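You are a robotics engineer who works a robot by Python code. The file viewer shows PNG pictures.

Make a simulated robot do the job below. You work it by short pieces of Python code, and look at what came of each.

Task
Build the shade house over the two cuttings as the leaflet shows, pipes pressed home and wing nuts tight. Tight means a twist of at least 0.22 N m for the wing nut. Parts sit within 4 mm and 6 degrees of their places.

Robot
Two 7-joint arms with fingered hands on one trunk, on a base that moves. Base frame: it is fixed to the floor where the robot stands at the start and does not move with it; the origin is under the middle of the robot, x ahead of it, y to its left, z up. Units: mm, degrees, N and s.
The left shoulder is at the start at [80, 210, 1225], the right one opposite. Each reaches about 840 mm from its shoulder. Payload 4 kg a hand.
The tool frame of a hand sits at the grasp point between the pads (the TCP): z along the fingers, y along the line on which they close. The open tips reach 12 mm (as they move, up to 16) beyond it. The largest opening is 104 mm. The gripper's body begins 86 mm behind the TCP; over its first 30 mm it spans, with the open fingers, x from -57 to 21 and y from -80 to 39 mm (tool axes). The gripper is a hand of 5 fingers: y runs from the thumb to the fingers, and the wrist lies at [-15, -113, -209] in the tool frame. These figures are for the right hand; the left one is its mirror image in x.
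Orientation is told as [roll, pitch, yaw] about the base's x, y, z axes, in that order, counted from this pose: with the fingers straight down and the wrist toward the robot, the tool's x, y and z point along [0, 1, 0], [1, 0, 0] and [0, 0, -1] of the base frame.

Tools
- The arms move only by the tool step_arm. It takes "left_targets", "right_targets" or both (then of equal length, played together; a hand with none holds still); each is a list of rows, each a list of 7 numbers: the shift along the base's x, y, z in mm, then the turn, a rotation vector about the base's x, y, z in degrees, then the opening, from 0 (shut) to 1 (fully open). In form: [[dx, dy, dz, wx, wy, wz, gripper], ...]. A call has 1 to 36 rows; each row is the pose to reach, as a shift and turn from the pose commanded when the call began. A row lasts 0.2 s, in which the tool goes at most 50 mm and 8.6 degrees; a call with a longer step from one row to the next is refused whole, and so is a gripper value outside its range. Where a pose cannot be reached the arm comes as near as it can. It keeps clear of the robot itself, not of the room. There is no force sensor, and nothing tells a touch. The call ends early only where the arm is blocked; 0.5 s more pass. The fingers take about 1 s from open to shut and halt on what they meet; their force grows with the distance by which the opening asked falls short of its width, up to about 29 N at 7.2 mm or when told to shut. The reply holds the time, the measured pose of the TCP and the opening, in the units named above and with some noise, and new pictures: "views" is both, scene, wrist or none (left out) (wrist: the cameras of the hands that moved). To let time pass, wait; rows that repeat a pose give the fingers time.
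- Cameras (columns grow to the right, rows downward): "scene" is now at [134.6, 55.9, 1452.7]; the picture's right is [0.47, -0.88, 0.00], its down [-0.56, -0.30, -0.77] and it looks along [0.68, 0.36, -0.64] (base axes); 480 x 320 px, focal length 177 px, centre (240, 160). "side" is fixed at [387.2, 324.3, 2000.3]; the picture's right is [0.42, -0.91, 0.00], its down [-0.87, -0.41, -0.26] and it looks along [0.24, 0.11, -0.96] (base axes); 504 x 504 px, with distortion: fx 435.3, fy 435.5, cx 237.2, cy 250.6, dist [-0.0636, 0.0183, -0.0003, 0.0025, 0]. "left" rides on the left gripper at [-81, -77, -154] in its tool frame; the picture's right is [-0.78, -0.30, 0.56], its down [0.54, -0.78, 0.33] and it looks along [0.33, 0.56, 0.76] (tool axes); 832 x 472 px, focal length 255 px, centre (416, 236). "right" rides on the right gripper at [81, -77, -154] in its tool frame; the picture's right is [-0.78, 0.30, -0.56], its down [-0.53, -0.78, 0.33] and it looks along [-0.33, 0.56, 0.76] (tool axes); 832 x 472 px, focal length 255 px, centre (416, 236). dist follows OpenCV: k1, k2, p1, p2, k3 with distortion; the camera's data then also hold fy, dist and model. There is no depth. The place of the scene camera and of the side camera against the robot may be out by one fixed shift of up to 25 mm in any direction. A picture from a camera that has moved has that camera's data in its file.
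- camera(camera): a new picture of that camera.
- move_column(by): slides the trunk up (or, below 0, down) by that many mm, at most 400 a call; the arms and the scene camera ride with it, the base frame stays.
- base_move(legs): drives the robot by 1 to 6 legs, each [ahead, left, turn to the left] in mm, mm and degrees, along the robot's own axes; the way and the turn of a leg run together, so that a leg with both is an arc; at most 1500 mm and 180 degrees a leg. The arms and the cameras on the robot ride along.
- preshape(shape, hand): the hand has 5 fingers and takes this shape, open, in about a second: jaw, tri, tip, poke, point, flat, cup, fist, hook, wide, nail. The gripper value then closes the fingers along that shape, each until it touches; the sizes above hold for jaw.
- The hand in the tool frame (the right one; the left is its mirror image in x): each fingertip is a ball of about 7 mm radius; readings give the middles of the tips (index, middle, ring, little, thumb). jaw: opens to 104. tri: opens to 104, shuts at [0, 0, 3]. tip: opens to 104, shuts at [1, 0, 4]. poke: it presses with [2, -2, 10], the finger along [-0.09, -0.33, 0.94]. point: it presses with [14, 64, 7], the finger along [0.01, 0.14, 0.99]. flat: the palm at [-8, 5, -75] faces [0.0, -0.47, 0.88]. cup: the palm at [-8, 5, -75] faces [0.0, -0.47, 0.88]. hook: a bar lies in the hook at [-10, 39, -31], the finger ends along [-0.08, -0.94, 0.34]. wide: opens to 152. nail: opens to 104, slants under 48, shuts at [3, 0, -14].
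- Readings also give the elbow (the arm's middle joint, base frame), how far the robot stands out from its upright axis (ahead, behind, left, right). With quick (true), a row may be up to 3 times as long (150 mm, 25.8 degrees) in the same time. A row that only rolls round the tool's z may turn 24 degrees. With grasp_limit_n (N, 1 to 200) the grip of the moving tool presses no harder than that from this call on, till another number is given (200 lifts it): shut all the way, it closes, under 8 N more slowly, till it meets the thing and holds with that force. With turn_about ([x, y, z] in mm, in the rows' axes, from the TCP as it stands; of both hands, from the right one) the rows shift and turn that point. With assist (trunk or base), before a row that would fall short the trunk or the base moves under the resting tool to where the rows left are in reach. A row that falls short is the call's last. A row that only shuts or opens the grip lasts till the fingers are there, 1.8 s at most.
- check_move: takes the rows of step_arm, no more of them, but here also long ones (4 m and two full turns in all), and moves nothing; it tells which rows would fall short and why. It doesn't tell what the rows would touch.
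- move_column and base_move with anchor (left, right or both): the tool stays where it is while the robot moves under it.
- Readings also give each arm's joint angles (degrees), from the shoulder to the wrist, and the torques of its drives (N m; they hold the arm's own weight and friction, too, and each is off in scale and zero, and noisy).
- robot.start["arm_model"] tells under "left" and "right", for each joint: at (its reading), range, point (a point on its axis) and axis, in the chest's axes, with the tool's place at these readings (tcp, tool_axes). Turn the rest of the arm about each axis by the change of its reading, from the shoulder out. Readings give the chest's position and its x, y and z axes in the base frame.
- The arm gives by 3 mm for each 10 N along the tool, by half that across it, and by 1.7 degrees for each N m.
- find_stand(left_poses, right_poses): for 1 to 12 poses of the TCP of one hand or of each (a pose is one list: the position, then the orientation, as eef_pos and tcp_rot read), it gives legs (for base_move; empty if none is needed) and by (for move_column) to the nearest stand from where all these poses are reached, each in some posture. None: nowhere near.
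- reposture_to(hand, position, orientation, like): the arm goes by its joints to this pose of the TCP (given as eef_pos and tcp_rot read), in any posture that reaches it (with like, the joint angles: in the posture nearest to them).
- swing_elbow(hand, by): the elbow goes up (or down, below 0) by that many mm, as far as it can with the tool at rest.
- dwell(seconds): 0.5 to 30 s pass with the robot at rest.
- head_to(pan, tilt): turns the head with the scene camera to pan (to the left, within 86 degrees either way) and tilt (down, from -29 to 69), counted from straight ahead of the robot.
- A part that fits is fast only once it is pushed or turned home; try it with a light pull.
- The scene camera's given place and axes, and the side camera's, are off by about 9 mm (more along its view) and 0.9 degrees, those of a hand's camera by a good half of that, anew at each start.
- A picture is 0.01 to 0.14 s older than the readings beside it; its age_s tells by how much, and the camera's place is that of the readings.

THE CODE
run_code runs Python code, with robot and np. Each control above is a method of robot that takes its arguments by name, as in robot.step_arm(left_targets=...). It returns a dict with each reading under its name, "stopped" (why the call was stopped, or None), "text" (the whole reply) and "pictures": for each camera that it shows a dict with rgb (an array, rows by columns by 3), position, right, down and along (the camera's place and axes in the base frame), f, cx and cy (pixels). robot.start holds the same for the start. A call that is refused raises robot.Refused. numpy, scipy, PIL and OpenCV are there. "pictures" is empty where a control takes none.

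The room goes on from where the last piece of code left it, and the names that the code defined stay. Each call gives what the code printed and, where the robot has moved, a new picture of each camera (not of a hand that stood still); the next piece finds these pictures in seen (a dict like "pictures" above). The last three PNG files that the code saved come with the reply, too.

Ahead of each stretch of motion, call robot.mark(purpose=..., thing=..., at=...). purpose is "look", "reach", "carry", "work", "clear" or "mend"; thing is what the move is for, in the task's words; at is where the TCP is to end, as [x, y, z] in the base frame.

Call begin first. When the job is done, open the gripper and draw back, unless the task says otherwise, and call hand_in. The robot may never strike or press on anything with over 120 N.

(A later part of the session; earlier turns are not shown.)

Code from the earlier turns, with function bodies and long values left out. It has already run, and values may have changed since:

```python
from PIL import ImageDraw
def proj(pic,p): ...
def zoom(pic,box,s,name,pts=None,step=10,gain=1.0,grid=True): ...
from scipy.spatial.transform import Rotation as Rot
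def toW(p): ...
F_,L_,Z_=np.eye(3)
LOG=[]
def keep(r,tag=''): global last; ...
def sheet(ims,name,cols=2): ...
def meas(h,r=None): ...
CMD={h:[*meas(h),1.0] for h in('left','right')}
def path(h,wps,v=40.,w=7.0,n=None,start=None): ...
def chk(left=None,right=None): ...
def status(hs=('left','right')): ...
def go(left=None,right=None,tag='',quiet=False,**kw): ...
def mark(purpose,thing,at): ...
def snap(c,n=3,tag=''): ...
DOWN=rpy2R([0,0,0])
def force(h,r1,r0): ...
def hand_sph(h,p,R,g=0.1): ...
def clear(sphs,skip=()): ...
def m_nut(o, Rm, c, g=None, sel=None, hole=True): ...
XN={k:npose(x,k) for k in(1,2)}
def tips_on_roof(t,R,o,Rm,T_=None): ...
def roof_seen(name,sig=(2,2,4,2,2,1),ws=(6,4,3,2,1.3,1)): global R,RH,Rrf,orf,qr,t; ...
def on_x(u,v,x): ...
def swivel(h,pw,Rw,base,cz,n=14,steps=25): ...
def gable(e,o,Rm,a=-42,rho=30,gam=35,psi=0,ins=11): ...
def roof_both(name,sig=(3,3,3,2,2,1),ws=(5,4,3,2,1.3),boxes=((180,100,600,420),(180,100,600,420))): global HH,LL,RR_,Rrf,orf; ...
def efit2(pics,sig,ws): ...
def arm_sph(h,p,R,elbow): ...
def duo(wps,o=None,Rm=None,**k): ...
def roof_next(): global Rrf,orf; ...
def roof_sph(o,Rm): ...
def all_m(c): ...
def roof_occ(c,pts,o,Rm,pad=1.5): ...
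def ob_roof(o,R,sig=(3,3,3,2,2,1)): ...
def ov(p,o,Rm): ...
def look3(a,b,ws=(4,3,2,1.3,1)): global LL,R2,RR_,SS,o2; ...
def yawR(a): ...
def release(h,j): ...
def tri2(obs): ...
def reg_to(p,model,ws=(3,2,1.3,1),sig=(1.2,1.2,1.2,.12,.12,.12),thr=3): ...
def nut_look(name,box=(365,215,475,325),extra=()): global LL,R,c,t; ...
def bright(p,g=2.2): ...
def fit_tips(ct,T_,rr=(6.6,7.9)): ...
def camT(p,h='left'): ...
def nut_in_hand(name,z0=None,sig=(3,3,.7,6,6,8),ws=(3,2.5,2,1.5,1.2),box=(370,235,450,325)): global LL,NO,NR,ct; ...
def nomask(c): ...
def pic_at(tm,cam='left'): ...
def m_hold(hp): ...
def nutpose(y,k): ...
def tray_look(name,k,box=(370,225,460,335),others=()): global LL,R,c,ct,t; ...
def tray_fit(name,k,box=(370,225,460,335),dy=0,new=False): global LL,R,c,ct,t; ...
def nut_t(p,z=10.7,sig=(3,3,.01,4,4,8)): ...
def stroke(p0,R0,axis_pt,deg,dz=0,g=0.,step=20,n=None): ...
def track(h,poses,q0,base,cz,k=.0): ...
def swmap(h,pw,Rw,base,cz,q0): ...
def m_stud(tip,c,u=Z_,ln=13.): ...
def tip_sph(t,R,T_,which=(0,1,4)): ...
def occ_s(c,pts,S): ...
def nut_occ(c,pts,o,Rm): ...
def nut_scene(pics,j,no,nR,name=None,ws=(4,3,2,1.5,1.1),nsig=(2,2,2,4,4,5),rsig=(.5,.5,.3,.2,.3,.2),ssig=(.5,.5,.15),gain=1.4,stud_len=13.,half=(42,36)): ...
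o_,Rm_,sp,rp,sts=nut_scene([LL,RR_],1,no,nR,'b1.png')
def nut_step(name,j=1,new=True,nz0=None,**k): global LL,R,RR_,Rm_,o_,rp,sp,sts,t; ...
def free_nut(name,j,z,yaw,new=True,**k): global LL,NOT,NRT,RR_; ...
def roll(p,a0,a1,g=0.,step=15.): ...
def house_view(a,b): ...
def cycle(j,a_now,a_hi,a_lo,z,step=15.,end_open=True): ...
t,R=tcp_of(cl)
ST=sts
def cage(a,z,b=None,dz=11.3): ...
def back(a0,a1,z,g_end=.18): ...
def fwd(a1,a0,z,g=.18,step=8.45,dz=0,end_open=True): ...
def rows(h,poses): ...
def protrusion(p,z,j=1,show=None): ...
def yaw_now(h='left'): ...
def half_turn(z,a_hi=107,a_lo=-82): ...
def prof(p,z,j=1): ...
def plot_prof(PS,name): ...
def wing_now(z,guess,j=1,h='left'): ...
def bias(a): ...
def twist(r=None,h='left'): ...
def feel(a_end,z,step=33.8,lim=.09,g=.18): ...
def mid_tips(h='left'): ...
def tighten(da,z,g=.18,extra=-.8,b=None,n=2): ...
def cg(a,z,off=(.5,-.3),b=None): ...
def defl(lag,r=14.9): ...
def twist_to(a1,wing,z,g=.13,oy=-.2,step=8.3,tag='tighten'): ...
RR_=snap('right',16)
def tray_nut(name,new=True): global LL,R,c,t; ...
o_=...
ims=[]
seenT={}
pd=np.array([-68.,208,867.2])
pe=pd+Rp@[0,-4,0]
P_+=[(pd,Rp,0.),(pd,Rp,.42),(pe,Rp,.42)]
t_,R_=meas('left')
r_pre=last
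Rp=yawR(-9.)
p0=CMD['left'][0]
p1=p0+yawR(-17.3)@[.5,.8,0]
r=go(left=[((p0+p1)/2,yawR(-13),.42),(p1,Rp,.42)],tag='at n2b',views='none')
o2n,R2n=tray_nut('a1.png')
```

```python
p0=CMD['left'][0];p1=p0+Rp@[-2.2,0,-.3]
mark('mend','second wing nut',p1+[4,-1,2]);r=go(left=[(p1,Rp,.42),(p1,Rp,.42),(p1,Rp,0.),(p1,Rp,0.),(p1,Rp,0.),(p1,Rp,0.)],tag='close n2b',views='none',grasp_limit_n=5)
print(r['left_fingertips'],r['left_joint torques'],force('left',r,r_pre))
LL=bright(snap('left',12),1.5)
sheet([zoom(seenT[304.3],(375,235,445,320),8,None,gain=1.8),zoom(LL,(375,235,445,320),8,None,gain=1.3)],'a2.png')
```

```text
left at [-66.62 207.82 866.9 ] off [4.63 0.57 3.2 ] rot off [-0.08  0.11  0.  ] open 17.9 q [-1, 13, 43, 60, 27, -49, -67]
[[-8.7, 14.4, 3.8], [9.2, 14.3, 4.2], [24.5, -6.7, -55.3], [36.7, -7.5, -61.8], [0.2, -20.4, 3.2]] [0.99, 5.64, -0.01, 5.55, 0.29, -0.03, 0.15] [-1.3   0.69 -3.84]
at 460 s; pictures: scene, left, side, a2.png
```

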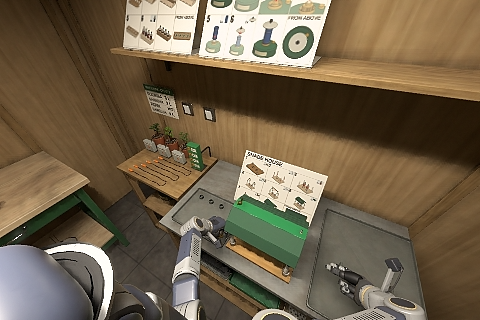

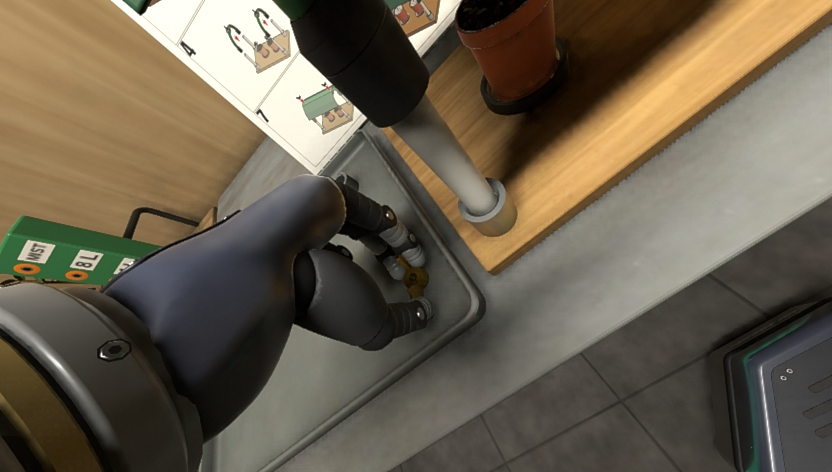

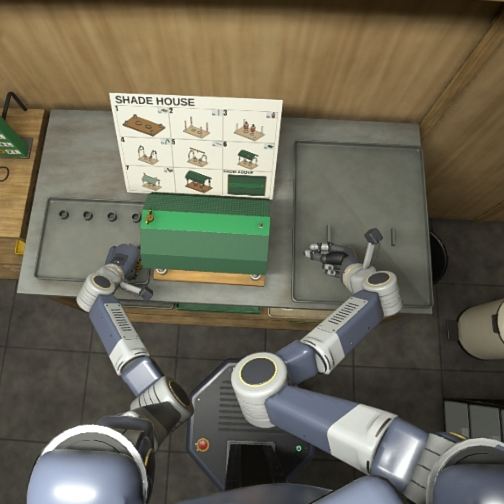

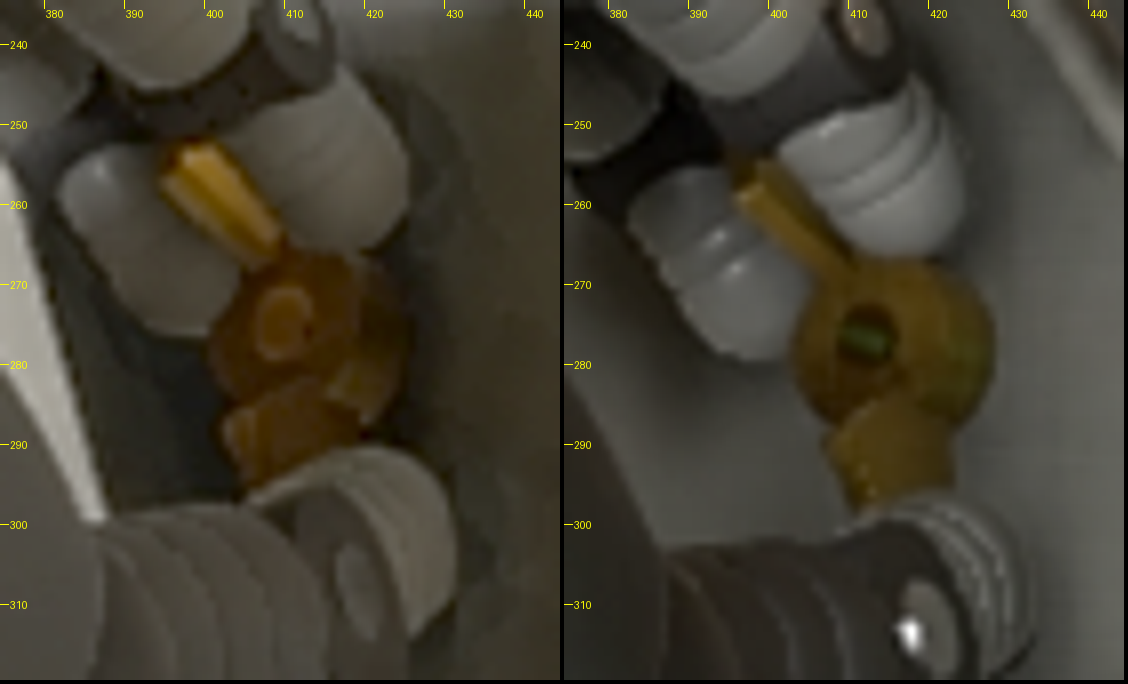

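```python
p0=CMD['left'][0]
P_=[(p0+[0,0,d],Rp,0.) for d in(1.2,1.6,1.8,2.2,3,4.5,8,13)]
mark('carry','second wing nut',[-6.4,-115.6,1110]);r=go(left=P_,tag='lift n2b',views='none')
print(r['left_fingertips'])
LL=bright(snap('left',12),1.5);NO,NR=nut_t(LL,z=10.6);ct=camT(LL);print(NO,NR)
sheet([zoom(seenT[309.7],(375,235,445,320),7,None,gain=1.8),zoom(LL,(375,235,445,320),7,None,gain=1.3),zoom(ct,(375,235,445,320),7,None,pts=proj(ct,m_nut(NO,NR,ct)[0]),gain=1.3)],'a1.png',cols=3)
```

```text
left at [-68.17 206.95 879.9 ] off [ 3.08 -0.31  3.2 ] rot off [-0.17  0.23  0.  ] open 16.9 q [-2, 12, 43, 64, 26, -51, -64]
[[-8.7, 14.4, 3.8], [8.9, 12.4, 4.3], [25.1, -5.5, -64.0], [36.2, -5.8, -69.5], [-0.4, -18.9, 2.9]]
fit [-1.74 -0.51  0.    1.63 -4.22 -4.72] med px 0.36 n=79
[(array([-8.8, 14.6,  3.7]), np.float64(7.3)), (array([ -6.3, -19.9,   2.7]), np.float64(4.3))]
[-1.96  1.81 10.58] [[ 0.08  0.99  0.07]
 [ 1.   -0.08  0.03]
 [ 0.03  0.07 -1.  ]]
at 462 s; pictures: scene, left, side, a1.png
```

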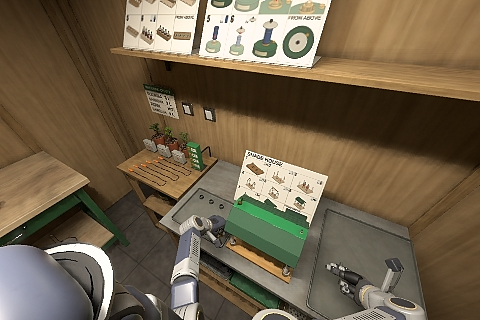

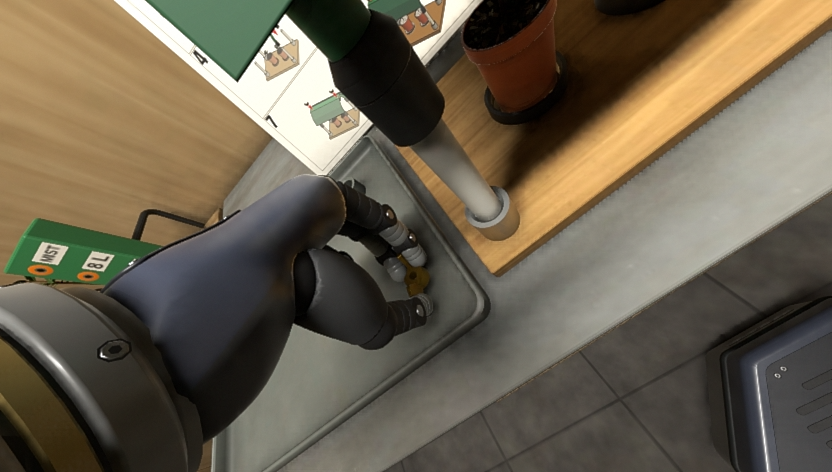

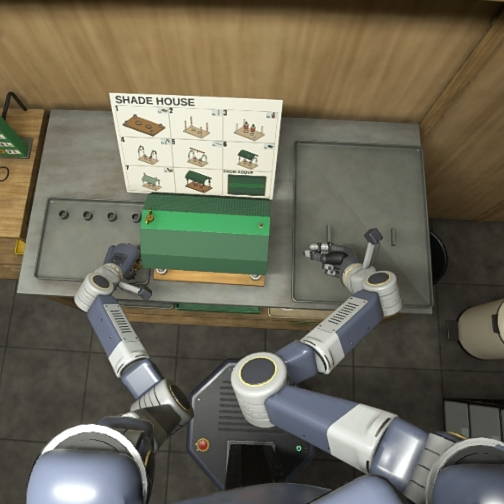

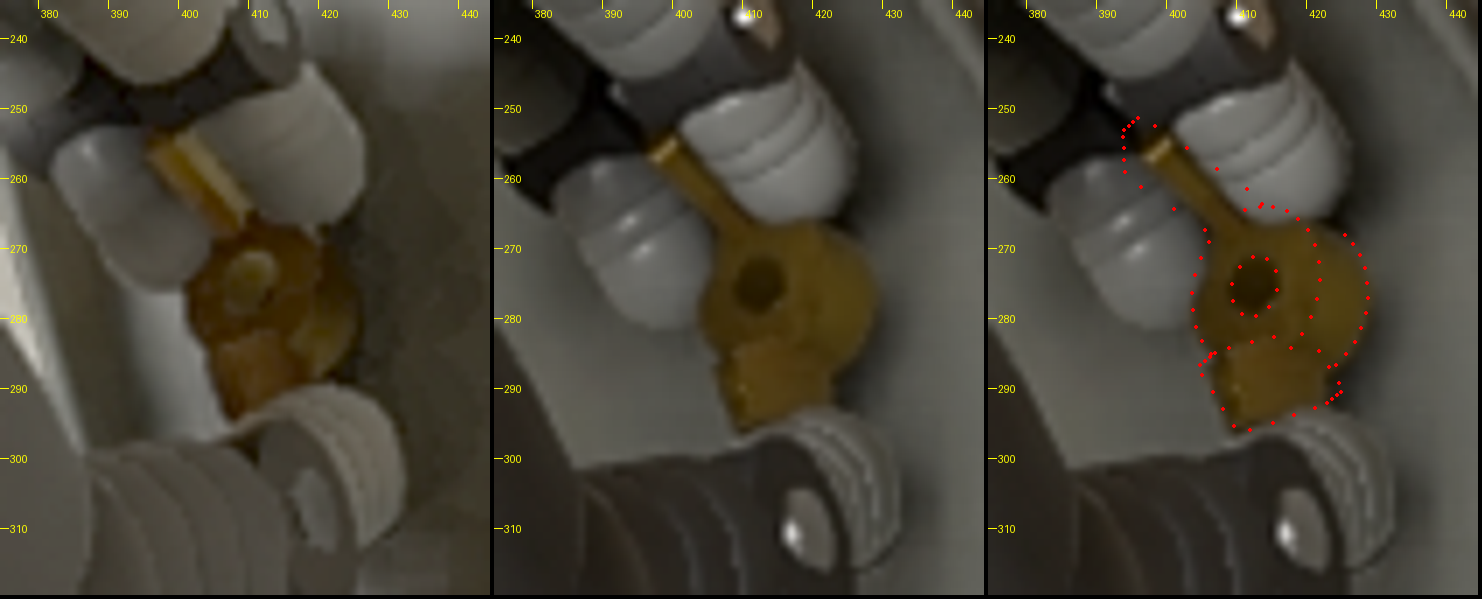

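```python
LA=LL;keep(robot.dwell(seconds=2));print(last['left_fingertips'],last['left_opening'])
LL=bright(snap('left',12),1.5);NO,NR=nut_t(LL,z=10.6);ct=camT(LL);print(NO,NR)
sheet([zoom(LA,(375,235,445,320),9,None,gain=1.3),zoom(LL,(375,235,445,320),9,None,gain=1.3)],'a2.png',cols=3)
```

```text
[[-8.7, 14.4, 3.8], [8.9, 12.4, 4.3], [25.1, -5.5, -64.0], [36.2, -5.8, -69.5], [-0.4, -18.9, 2.9]] 16.9
fit [-1.74 -0.39  0.    1.02 -3.97 -4.66] med px 0.32 n=80
[(array([-8.9, 14.5,  3.7]), np.float64(7.3)), (array([ -2.2, -19.4,   2.7]), np.float64(6.0))]
[-1.93  2.   10.58] [[ 0.08  0.99  0.07]
 [ 1.   -0.08  0.01]
 [ 0.02  0.07 -1.  ]]
at 464 s; pictures: scene, side, a2.png
```

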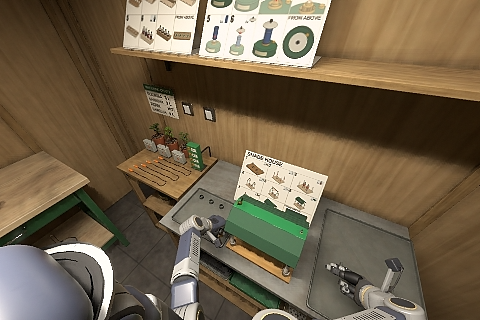

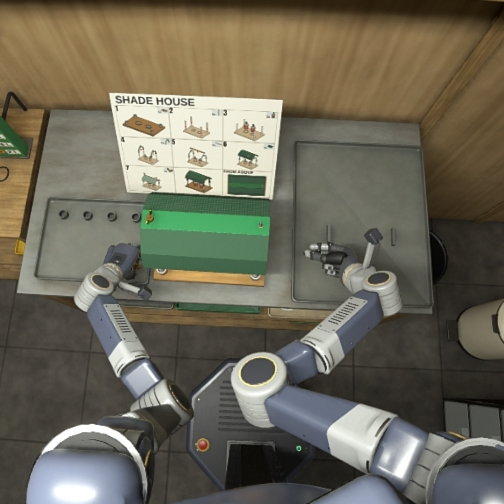

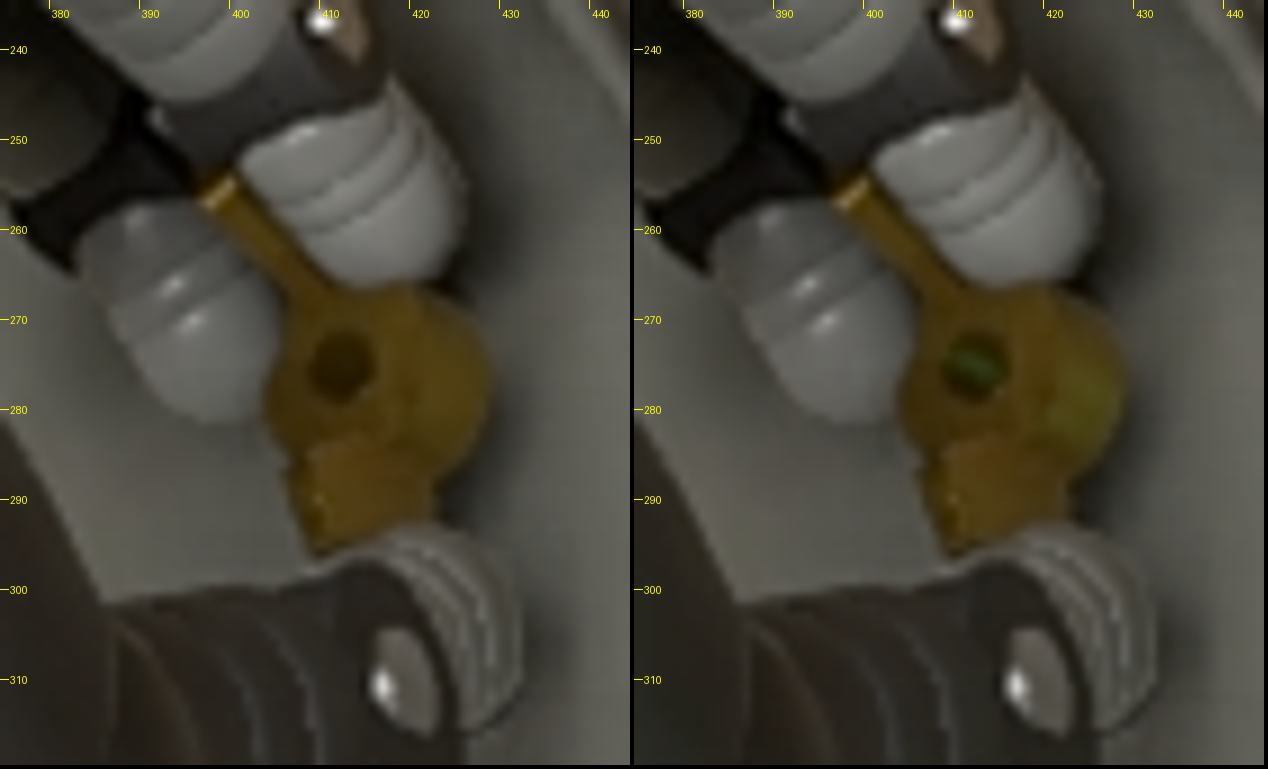

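```python
def level(Rh,ax):
    u=Rh@ax;v=np.cross(u,Z_);return Rot.from_rotvec(v/np.linalg.norm(v)*np.arcsin(np.linalg.norm(v))).as_matrix()@Rh
NOT,NRT=np.array([-1.5,2.4,11.4]),NR.copy()
Rs=level(yawR(-15),NR[:,2]);tg=ST[-1]+[0,0,9]-Rs@NOT;pc=tg-[3,-.3,2.7];print(tg,pc)
mark('clear','right elbow, to make room over the right stud',CMD['right'][0])
r=keep(robot.swing_elbow(hand='right',by=-100));print(r['stopped'],toW(r['right_elbow']));status(['right'])
PL=path('left',[([-78,214,935],None,0.),([-95,235,1040],yawR(-9),0.),([-72,205,1140],yawR(-10),0.),([-30,20,1158],yawR(-13),0.),(pc+[-2,10,18],Rs,0.),(pc,Rs,0.)],v=33)
print(len(PL));clear([hand_sph('left',p+[3,0,2],R_,.17) for p,R_,g in PL[1:]])
ck=chk(left=PL)
```

```text
[  -8.69 -113.92 1126.43] [ -11.69 -113.62 1123.73]
None [-441.21 -222.2  1189.8 ]
right at [ -43.09 -239.46 1025.1 ] off [ 1.54 -1.61  2.6 ] rot off [-0.25  0.57 -0.11] open 10.8 q [-78, 24, 102, 94, 8, -70, 54]
21
{'archR': (11, 19, 0), 'roof': (21, 19, 1), 'ridge': (24, 19, 1), 'archL': (44, 10, 0), 'pipeFL': (53, 0, 8), 'bench': (55, 0, 0)}
every row is in reach
left fingertips at the last pose, as now bent (base frame): [[700.0, 403.0, 1122.0], [695.0, 421.0, 1123.0], [676.0, 429.0, 1192.0], [674.0, 440.0, 1197.0], [666.0, 408.0, 1123.0]]
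at 466 s; pictures: scene, side
```

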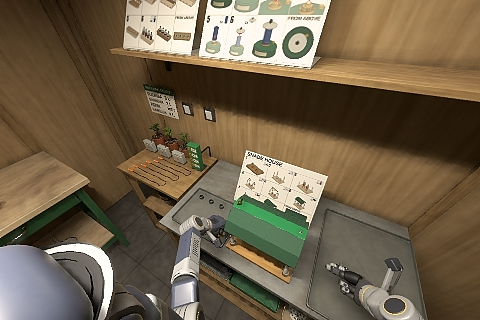

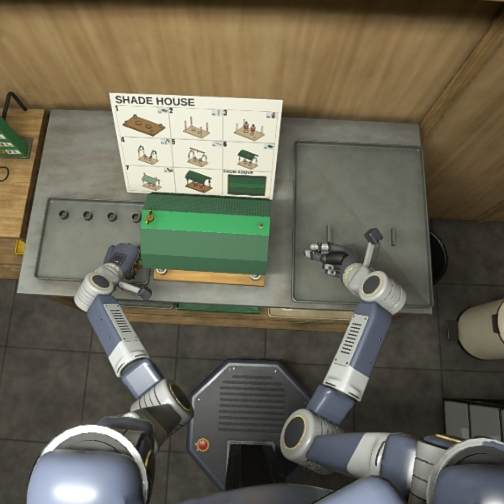

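```python
RB=snap('right',16)
mark('carry','second wing nut',ST[-1]+[0,0,4]);r=go(left=PL,tag='n2 over stud',views='none')
print(r['left_fingertips'],toW(r['left_elbow']))
nut_step('a1.png',j=-1,nz0=[np.zeros(6),np.zeros(6)])
```

```text
left at [  -8.74 -114.34 1127.2 ] off [ 2.95 -0.71  3.47] rot off [-0.16  0.2   0.13] open 17.0 q [-39, 26, 18, 93, -14, -80, 1]
[[-8.7, 14.4, 3.8], [8.9, 12.4, 4.3], [24.8, -5.3, -63.4], [36.2, -5.8, -69.5], [-0.4, -18.9, 2.9]] [-368.64   -2.29 1180.7 ]
med 0.16 roof [-1.  -0.1 -0.4  0.4  0.2  0.4] studs [ 0.2 -2.1 -0.   0.6  0.9  0.1] [('left', [-1.1, 0.7, 0.6, -0.0, 0.0, -0.1], [49, 111, 20, 18, 96]), ('right', [0.0, 1.2, 0.2, -0.0, -0.1, -0.1], [40, 104, 0, 19, 132])]
nut [  -6.35 -114.89 1115.88] axis tilt deg [ 0.8 -2.9] wing yaw -14.7 | nut minus stud tip [-0.52 -0.55  9.83]
tcp [  -8.03 -113.23 1125.73] nut in tool [-1.8   1.9   9.78] [ 0.02  0.04 -1.  ]
at 471 s; pictures: scene, left, side, a1.png
```

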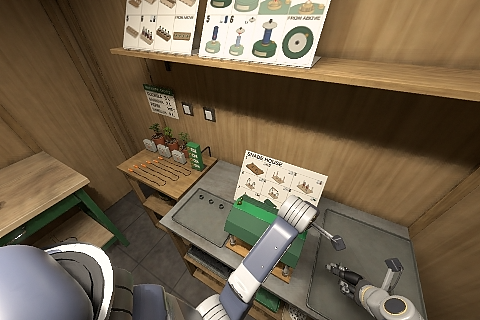

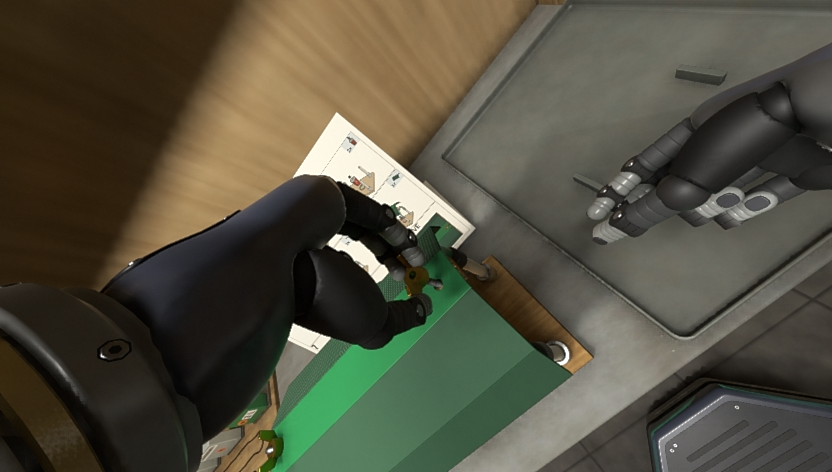

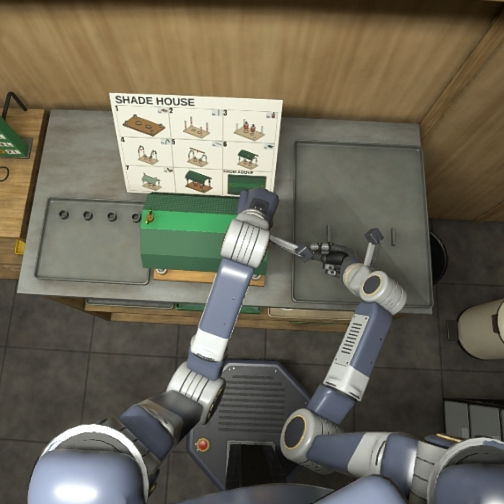

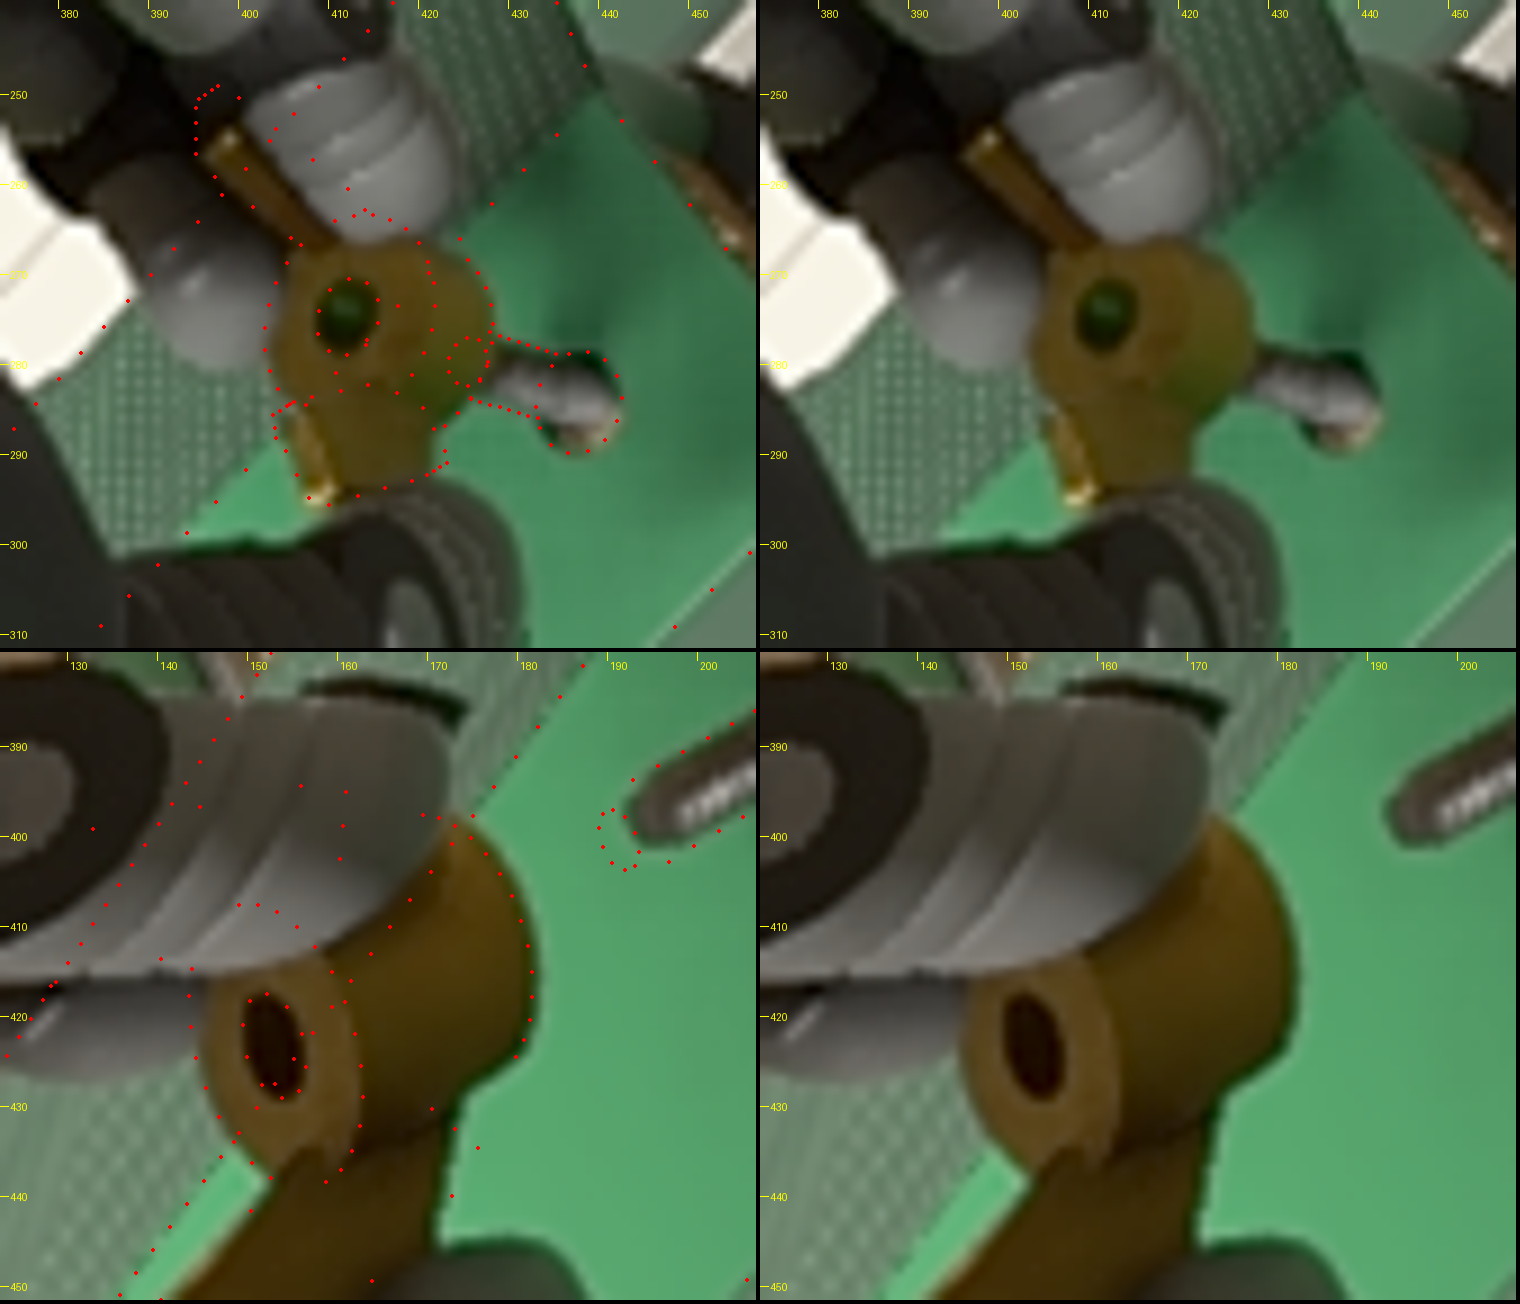

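```python
print(sp,sts,rp[0])
def nut_to(goal,frac=1.,n=3,g=0.):
    """move the held nut's base to goal with its axis upright; uses the last stereo fit"""
    v=np.cross(Rm_[:,2],Z_);Q=Rot.from_rotvec(v*frac).as_matrix();p0,R0,_=CMD['left']
    t1=goal+Q@(t-o_);p1=p0+(t1-t)
    return [(p0+(p1-p0)*f,Rot.from_rotvec(v*frac*f).as_matrix()@R0,g) for f in np.sin(np.linspace(0,np.pi/2,n+1)[1:])]
tip=o_-np.array([-0.52,-0.55,9.83]);print(tip)
NOT,NRT=R.T@(o_-t),R.T@Rm_
P_=nut_to(tip+[0,0,1.2]);mark('carry','second wing nut',P_[-1][0]);r=go(left=P_,tag='n2 2mm',views='none')
nut_step('a2.png',j=-1,nz0=[np.zeros(6),RR_['nz']])
```

```text
[  -5.83 -114.34 1106.05] {1: array([  -4.08,  132.45, 1105.61]), -1: array([  -5.83, -114.34, 1106.05])} [  -6.87   10.6  1091.27]
[  -5.83 -114.34 1106.05]
left at [  -9.33 -112.36 1118.6 ] off [1.98 0.22 3.62] rot off [0.34 0.31 0.07] open 17.0 q [-39, 24, 18, 93, -11, -77, 2]
med 0.16 roof [-0.6 -1.3 -0.2 -0.2  0.2  0.1] studs [ 0.3 -0.   0.   0.3 -0.5  0. ] [('left', [0.2, -0.3, -0.9, -0.1, 0.0, -0.0], [53, 87, 6, 7, 89]), ('right', [-0.5, 1.4, -1.3, 0.0, -0.0, -0.0], [41, 104, 0, 16, 137])]
nut [  -5.81 -115.86 1108.63] axis tilt deg [-1.4  0.8] wing yaw -14.8 | nut minus stud tip [ 0.29 -0.1   2.64]
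tcp [  -7.64 -113.39 1118.1 ] nut in tool [-2.19  2.04  9.49] [ 0.04  0.01 -1.  ]
at 472 s; pictures: scene, left, side, a2.png
```

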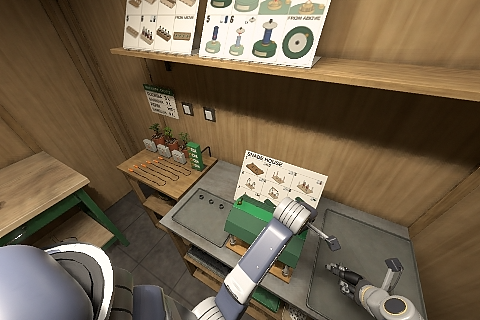

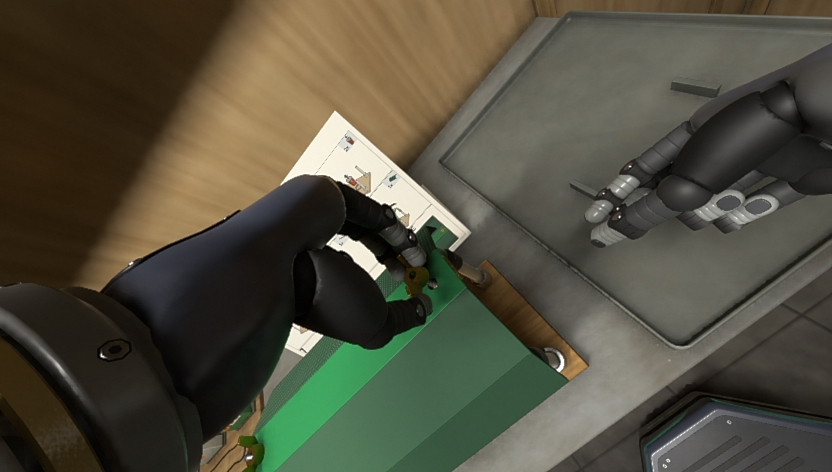

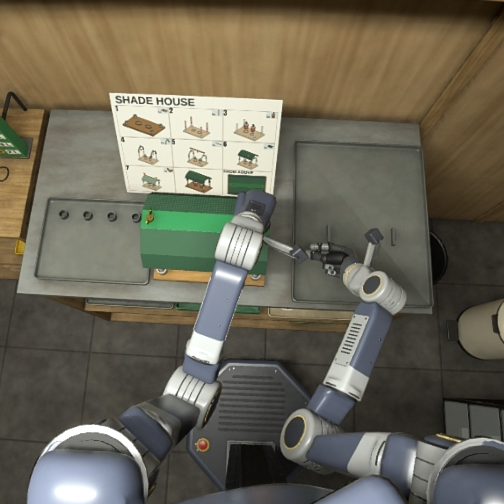

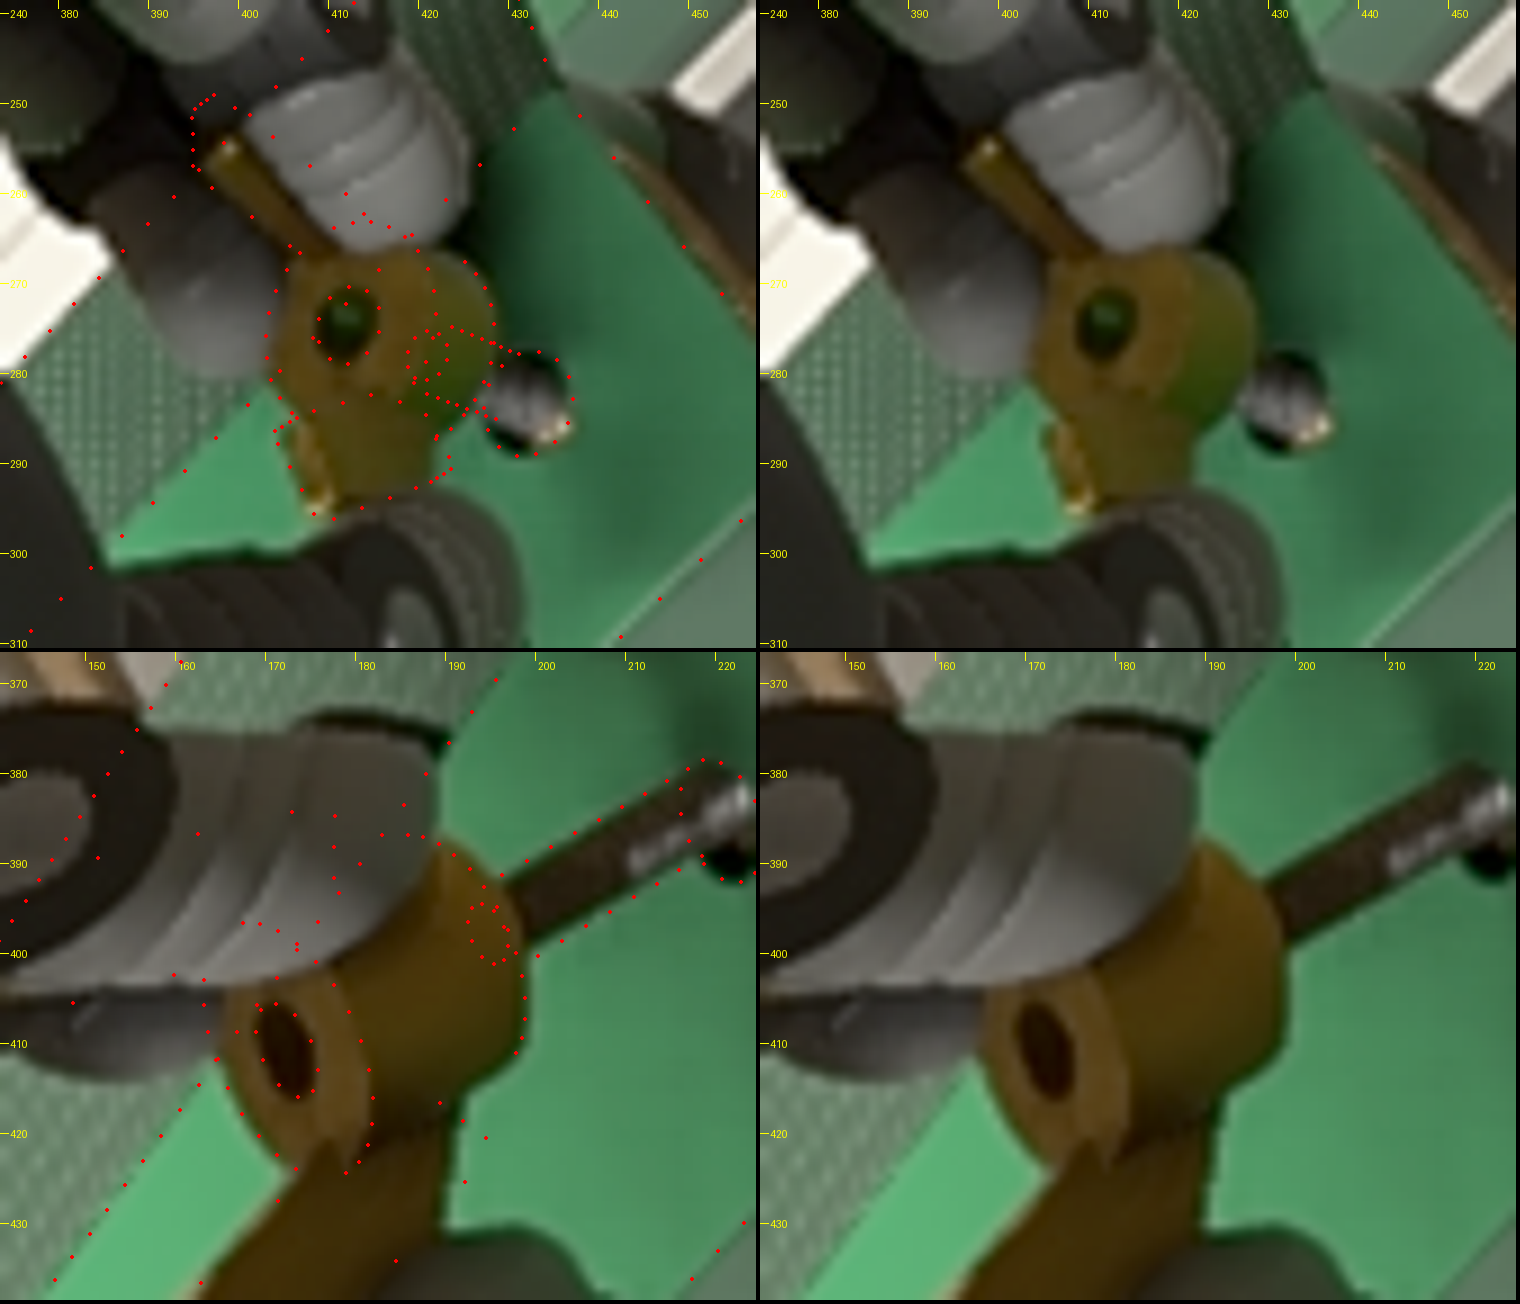

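```python
NOT,NRT=R.T@(o_-t),R.T@Rm_;p0,R0,_=CMD['left'];r_pre=last
P_=[(p0+[-.2*min(1,d/3),0,-d],R0,0.) for d in(1.5,3,4.5,6,7.5,8.5)]
mark('carry','second wing nut',P_[-1][0]);r=go(left=P_,tag='n2 on',views='none')
print(r['left_fingertips'],force('left',r,r_pre))
nut_step('a1.png',j=-1,nz0=[LL['nz'],RR_['nz']])
```

```text
left at [  -8.48 -112.39 1108.2 ] off [3.03 0.2  1.72] rot off [  1.34  -2.1  -14.87] open 17.0 q [-39, 23, 18, 93, -11, -75, 2]
[[-8.7, 14.4, 3.8], [8.9, 12.4, 4.3], [24.8, -5.3, -63.4], [36.2, -5.8, -69.5], [-0.4, -18.9, 2.9]] [-0.37  0.07  0.47]
med 0.16 roof [-1.  -1.2 -0.3 -0.2  0.2  0.2] studs [ 0.   0.  -0.  -0.1  0.2 -0. ] [('left', [-0.9, -0.3, -0.4, -0.1, -0.0, 0.0], [54, 80, 0, 0, 90]), ('right', [-0.5, 1.9, -1.3, 0.1, -0.1, -0.1], [43, 93, 0, 3, 135])]
nut [  -6.52 -115.44 1099.83] axis tilt deg [-0.6  0.5] wing yaw -14.2 | nut minus stud tip [-0.07 -0.38 -6.17]
tcp [  -7.95 -112.89 1108.92] nut in tool [-2.38  1.7   9.1 ] [ 0.04  0.02 -1.  ]
at 473 s; pictures: scene, left, side, a1.png
```

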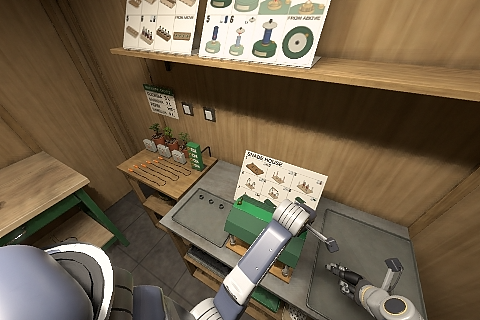

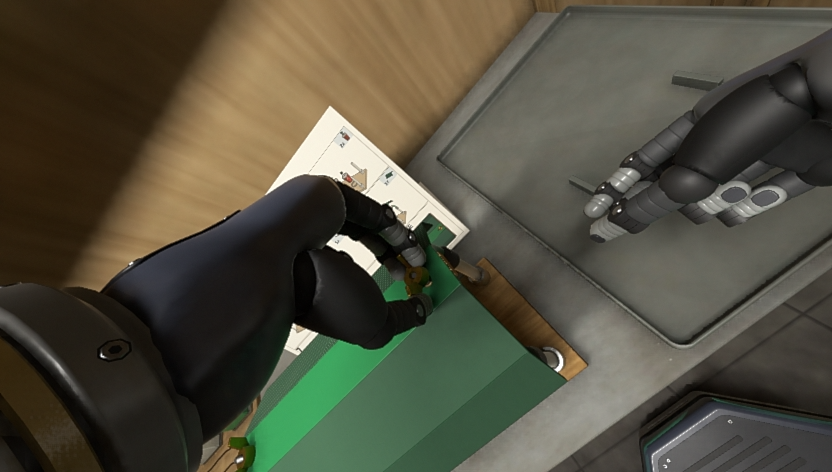

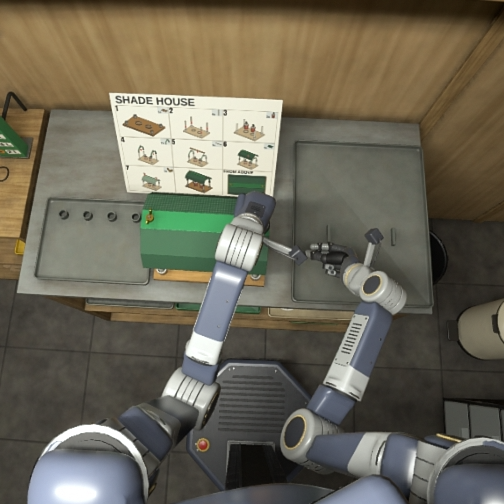

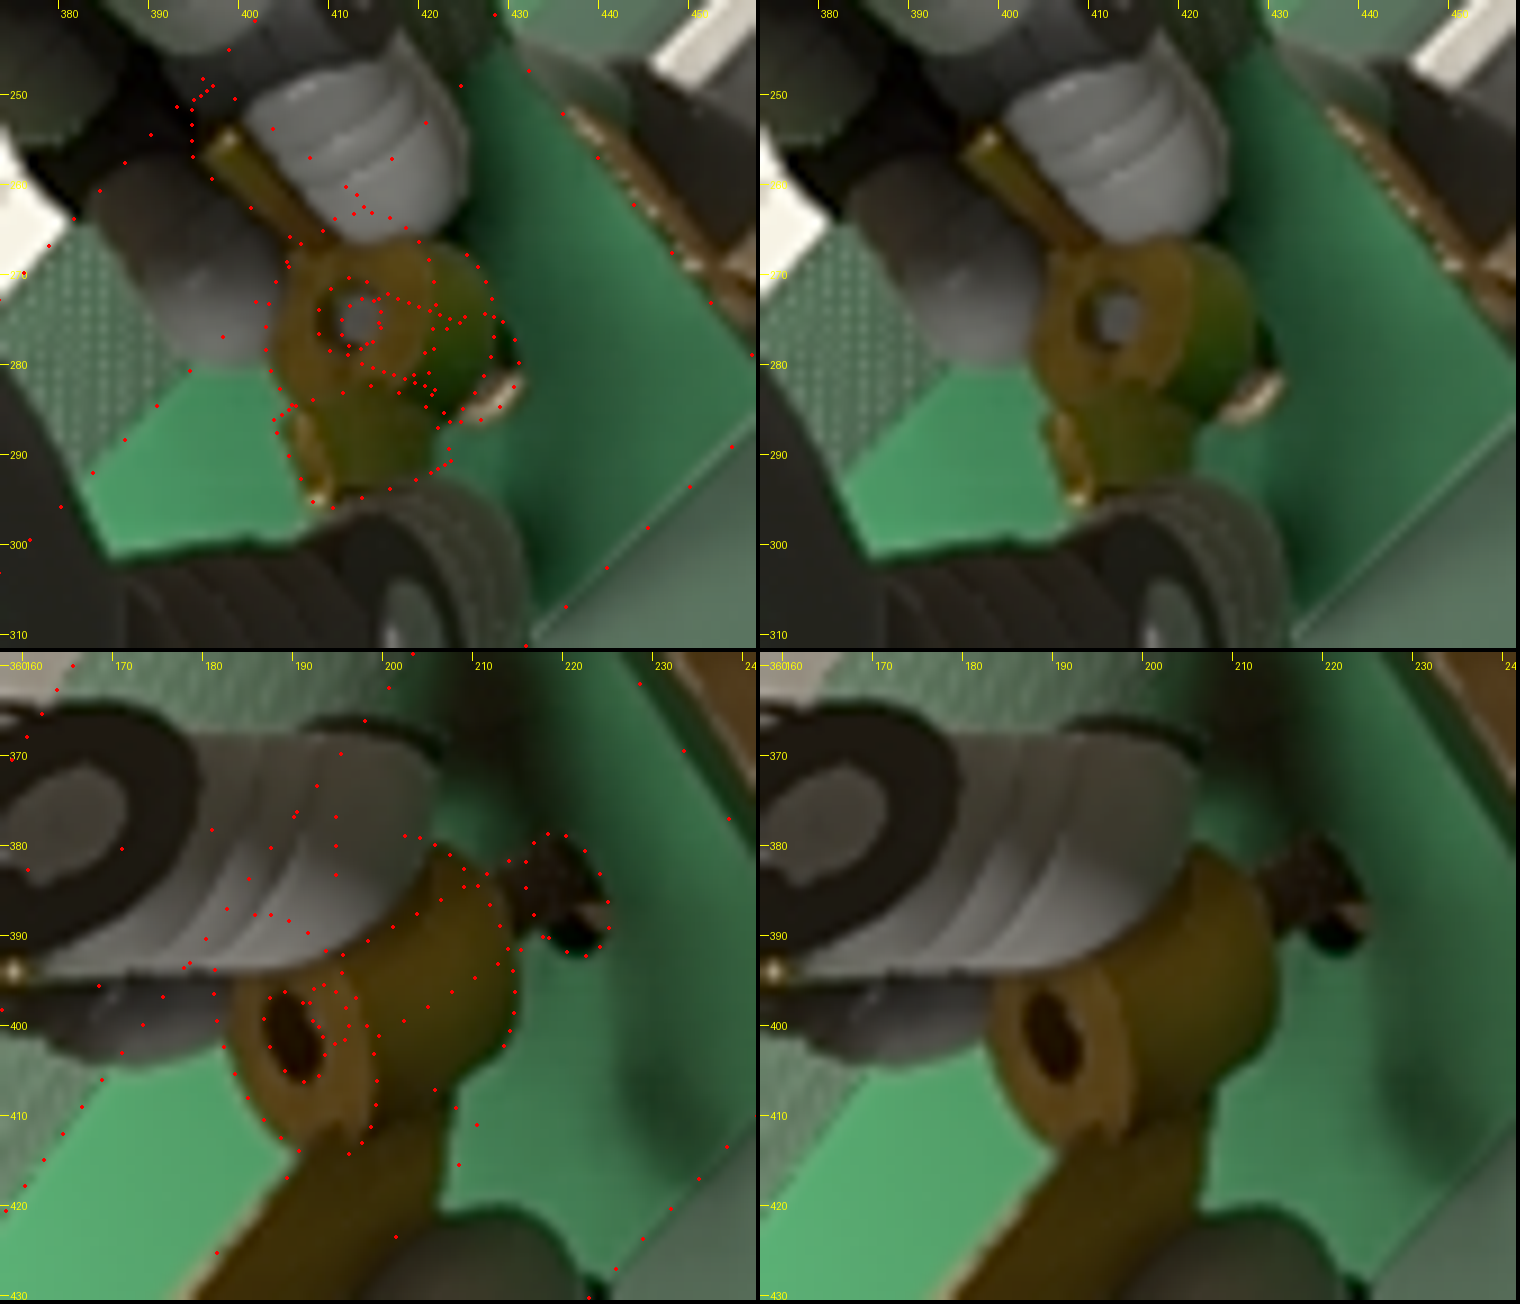

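```python
print(R0,DOWN)
R0=np.array([[0,1,0],[1,0,0],[0,0,-1.]]);status(['left'])
print(rp[0],rp[1],sp,'gap',o_[2]-(rp[0]+rp[1]@[0,-125,0])[2])
for a in (100,90,80,-110,-120,-130):
    print(a,end=' ');chk(left=[(np.array([-9.,-115,1104]),yawR(a),.2)])
```

```text
[[ 0.26  0.97  0.05]
 [ 0.97 -0.26  0.01]
 [ 0.03  0.04 -1.  ]] [[ 0.  1.  0.]
 [ 1.  0.  0.]
 [ 0.  0. -1.]]
left at [  -8.48 -112.39 1108.2 ] off [3.03 0.2  1.72] rot off [0.27 0.44 0.06] open 17.0 q [-39, 23, 18, 93, -11, -75, 2]
[  -6.93    9.51 1091.39] [[ 1.    0.01  0.  ]
 [-0.01  1.    0.  ]
 [-0.   -0.    1.  ]] [  -6.45 -115.06 1105.99] gap 8.040550053053266
100 every row is in reach
left fingertips at the last pose, as now bent (base frame): [[688.0, 426.0, 1102.0], [674.0, 415.0, 1102.0], [669.0, 392.0, 1170.0], [660.0, 386.0, 1175.0], [698.0, 394.0, 1103.0]]
90 every row is in reach
left fingertips at the last pose, as now bent (base frame): [[691.0, 426.0, 1102.0], [675.0, 417.0, 1102.0], [666.0, 396.0, 1170.0], [657.0, 391.0, 1175.0], [695.0, 392.0, 1103.0]]
80 every row is in reach
left fingertips at the last pose, as now bent (base frame): [[694.0, 425.0, 1102.0], [676.0, 419.0, 1102.0], [664.0, 400.0, 1170.0], [654.0, 396.0, 1175.0], [692.0, 391.0, 1103.0]]
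-110 every row is in reach
left fingertips at the last pose, as now bent (base frame): [[679.0, 395.0, 1102.0], [697.0, 398.0, 1102.0], [712.0, 415.0, 1170.0], [723.0, 417.0, 1175.0], [687.0, 429.0, 1103.0]]
-120 every row is in reach
left fingertips at the last pose, as now bent (base frame): [[677.0, 397.0, 1102.0], [695.0, 397.0, 1102.0], [713.0, 411.0, 1170.0], [724.0, 411.0, 1175.0], [690.0, 428.0, 1103.0]]
-130 every row is in reach
left fingertips at the last pose, as now bent (base frame): [[675.0, 399.0, 1102.0], [693.0, 396.0, 1102.0], [713.0, 407.0, 1170.0], [724.0, 404.0, 1175.0], [693.0, 428.0, 1103.0]]
at 473 s; pictures: scene, side
```

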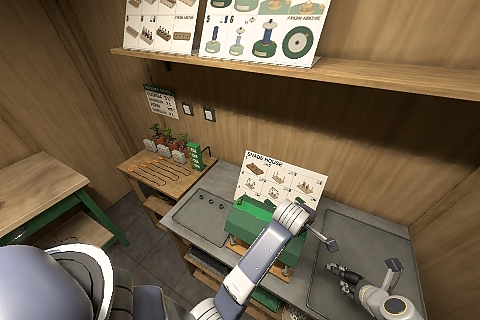

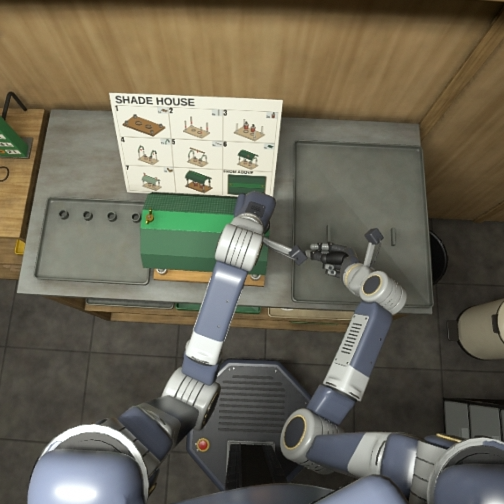

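```python
CEN=np.array([-6.45,-115.2]);BS=np.array([3.2,-.3,2.5]);Rd=yawR(-15);GD=.55;IDX=np.array([.3,35.6,3.9])
def dial_pose(phi,zb,r=17.,h=13.2): return np.r_[CEN+r*np.array([np.cos(np.radians(phi)),np.sin(np.radians(phi))]),zb+h]-Rd@IDX-BS
p0,Rc,_=CMD['left'];p1=p0+[0,0,-2.5];ps=dial_pose(75,1096.)
P_=[((p0+p1)/2,Rc,0.),(p1,Rc,0.),(p1,Rc,.45),(p1,Rc,.45)]
P_+=path('left',[(p1+[0,0,19],None,.45),(np.r_[(ps[:2]*.6+p1[:2]*.4),1131],Rd,.6)],v=12,start=(p1,Rc,.45))
mark('clear','second wing nut',P_[-1][0]);r=go(left=P_,tag='n2 let go',views='none',grasp_limit_n=20)
keep(robot.preshape(shape='tip',hand='left'));CMD['left'][2]=1.
free_nut('a2.png',-1,1096.,-14.5)
```

```text
left at [ -25.92  -99.29 1132.6 ] off [ 2.52 -0.53  1.6 ] rot off [0.03 0.1  0.2 ] open 60.3 q [-38, 23, 19, 98, -8, -83, 0]
med 0.16 roof [-1.  -1.1 -0.2 -0.2  0.1  0.2] studs [ 0.  -0.   0.   0.3 -0.6 -0. ] [('left', [-0.2, -1.2, -0.1, -0.0, 0.1, -0.1], [78, 91, 0, 11, 90]), ('right', [-0.3, 1.9, -1.2, 0.1, -0.1, -0.0], [74, 116, 0, 10, 133])]
nut [  -5.95 -115.71 1095.97] axis tilt deg [-0.9 -1. ] wing yaw -11.4 | nut minus stud tip [  0.13   0.18 -10.01]
tcp [ -25.28  -98.59 1133.54] nut in tool [-11.55  23.06  37.59] [-0.02 -0.01 -1.  ]
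gap under the nut 4.12
at 478 s; pictures: scene, left, side, a2.png
```

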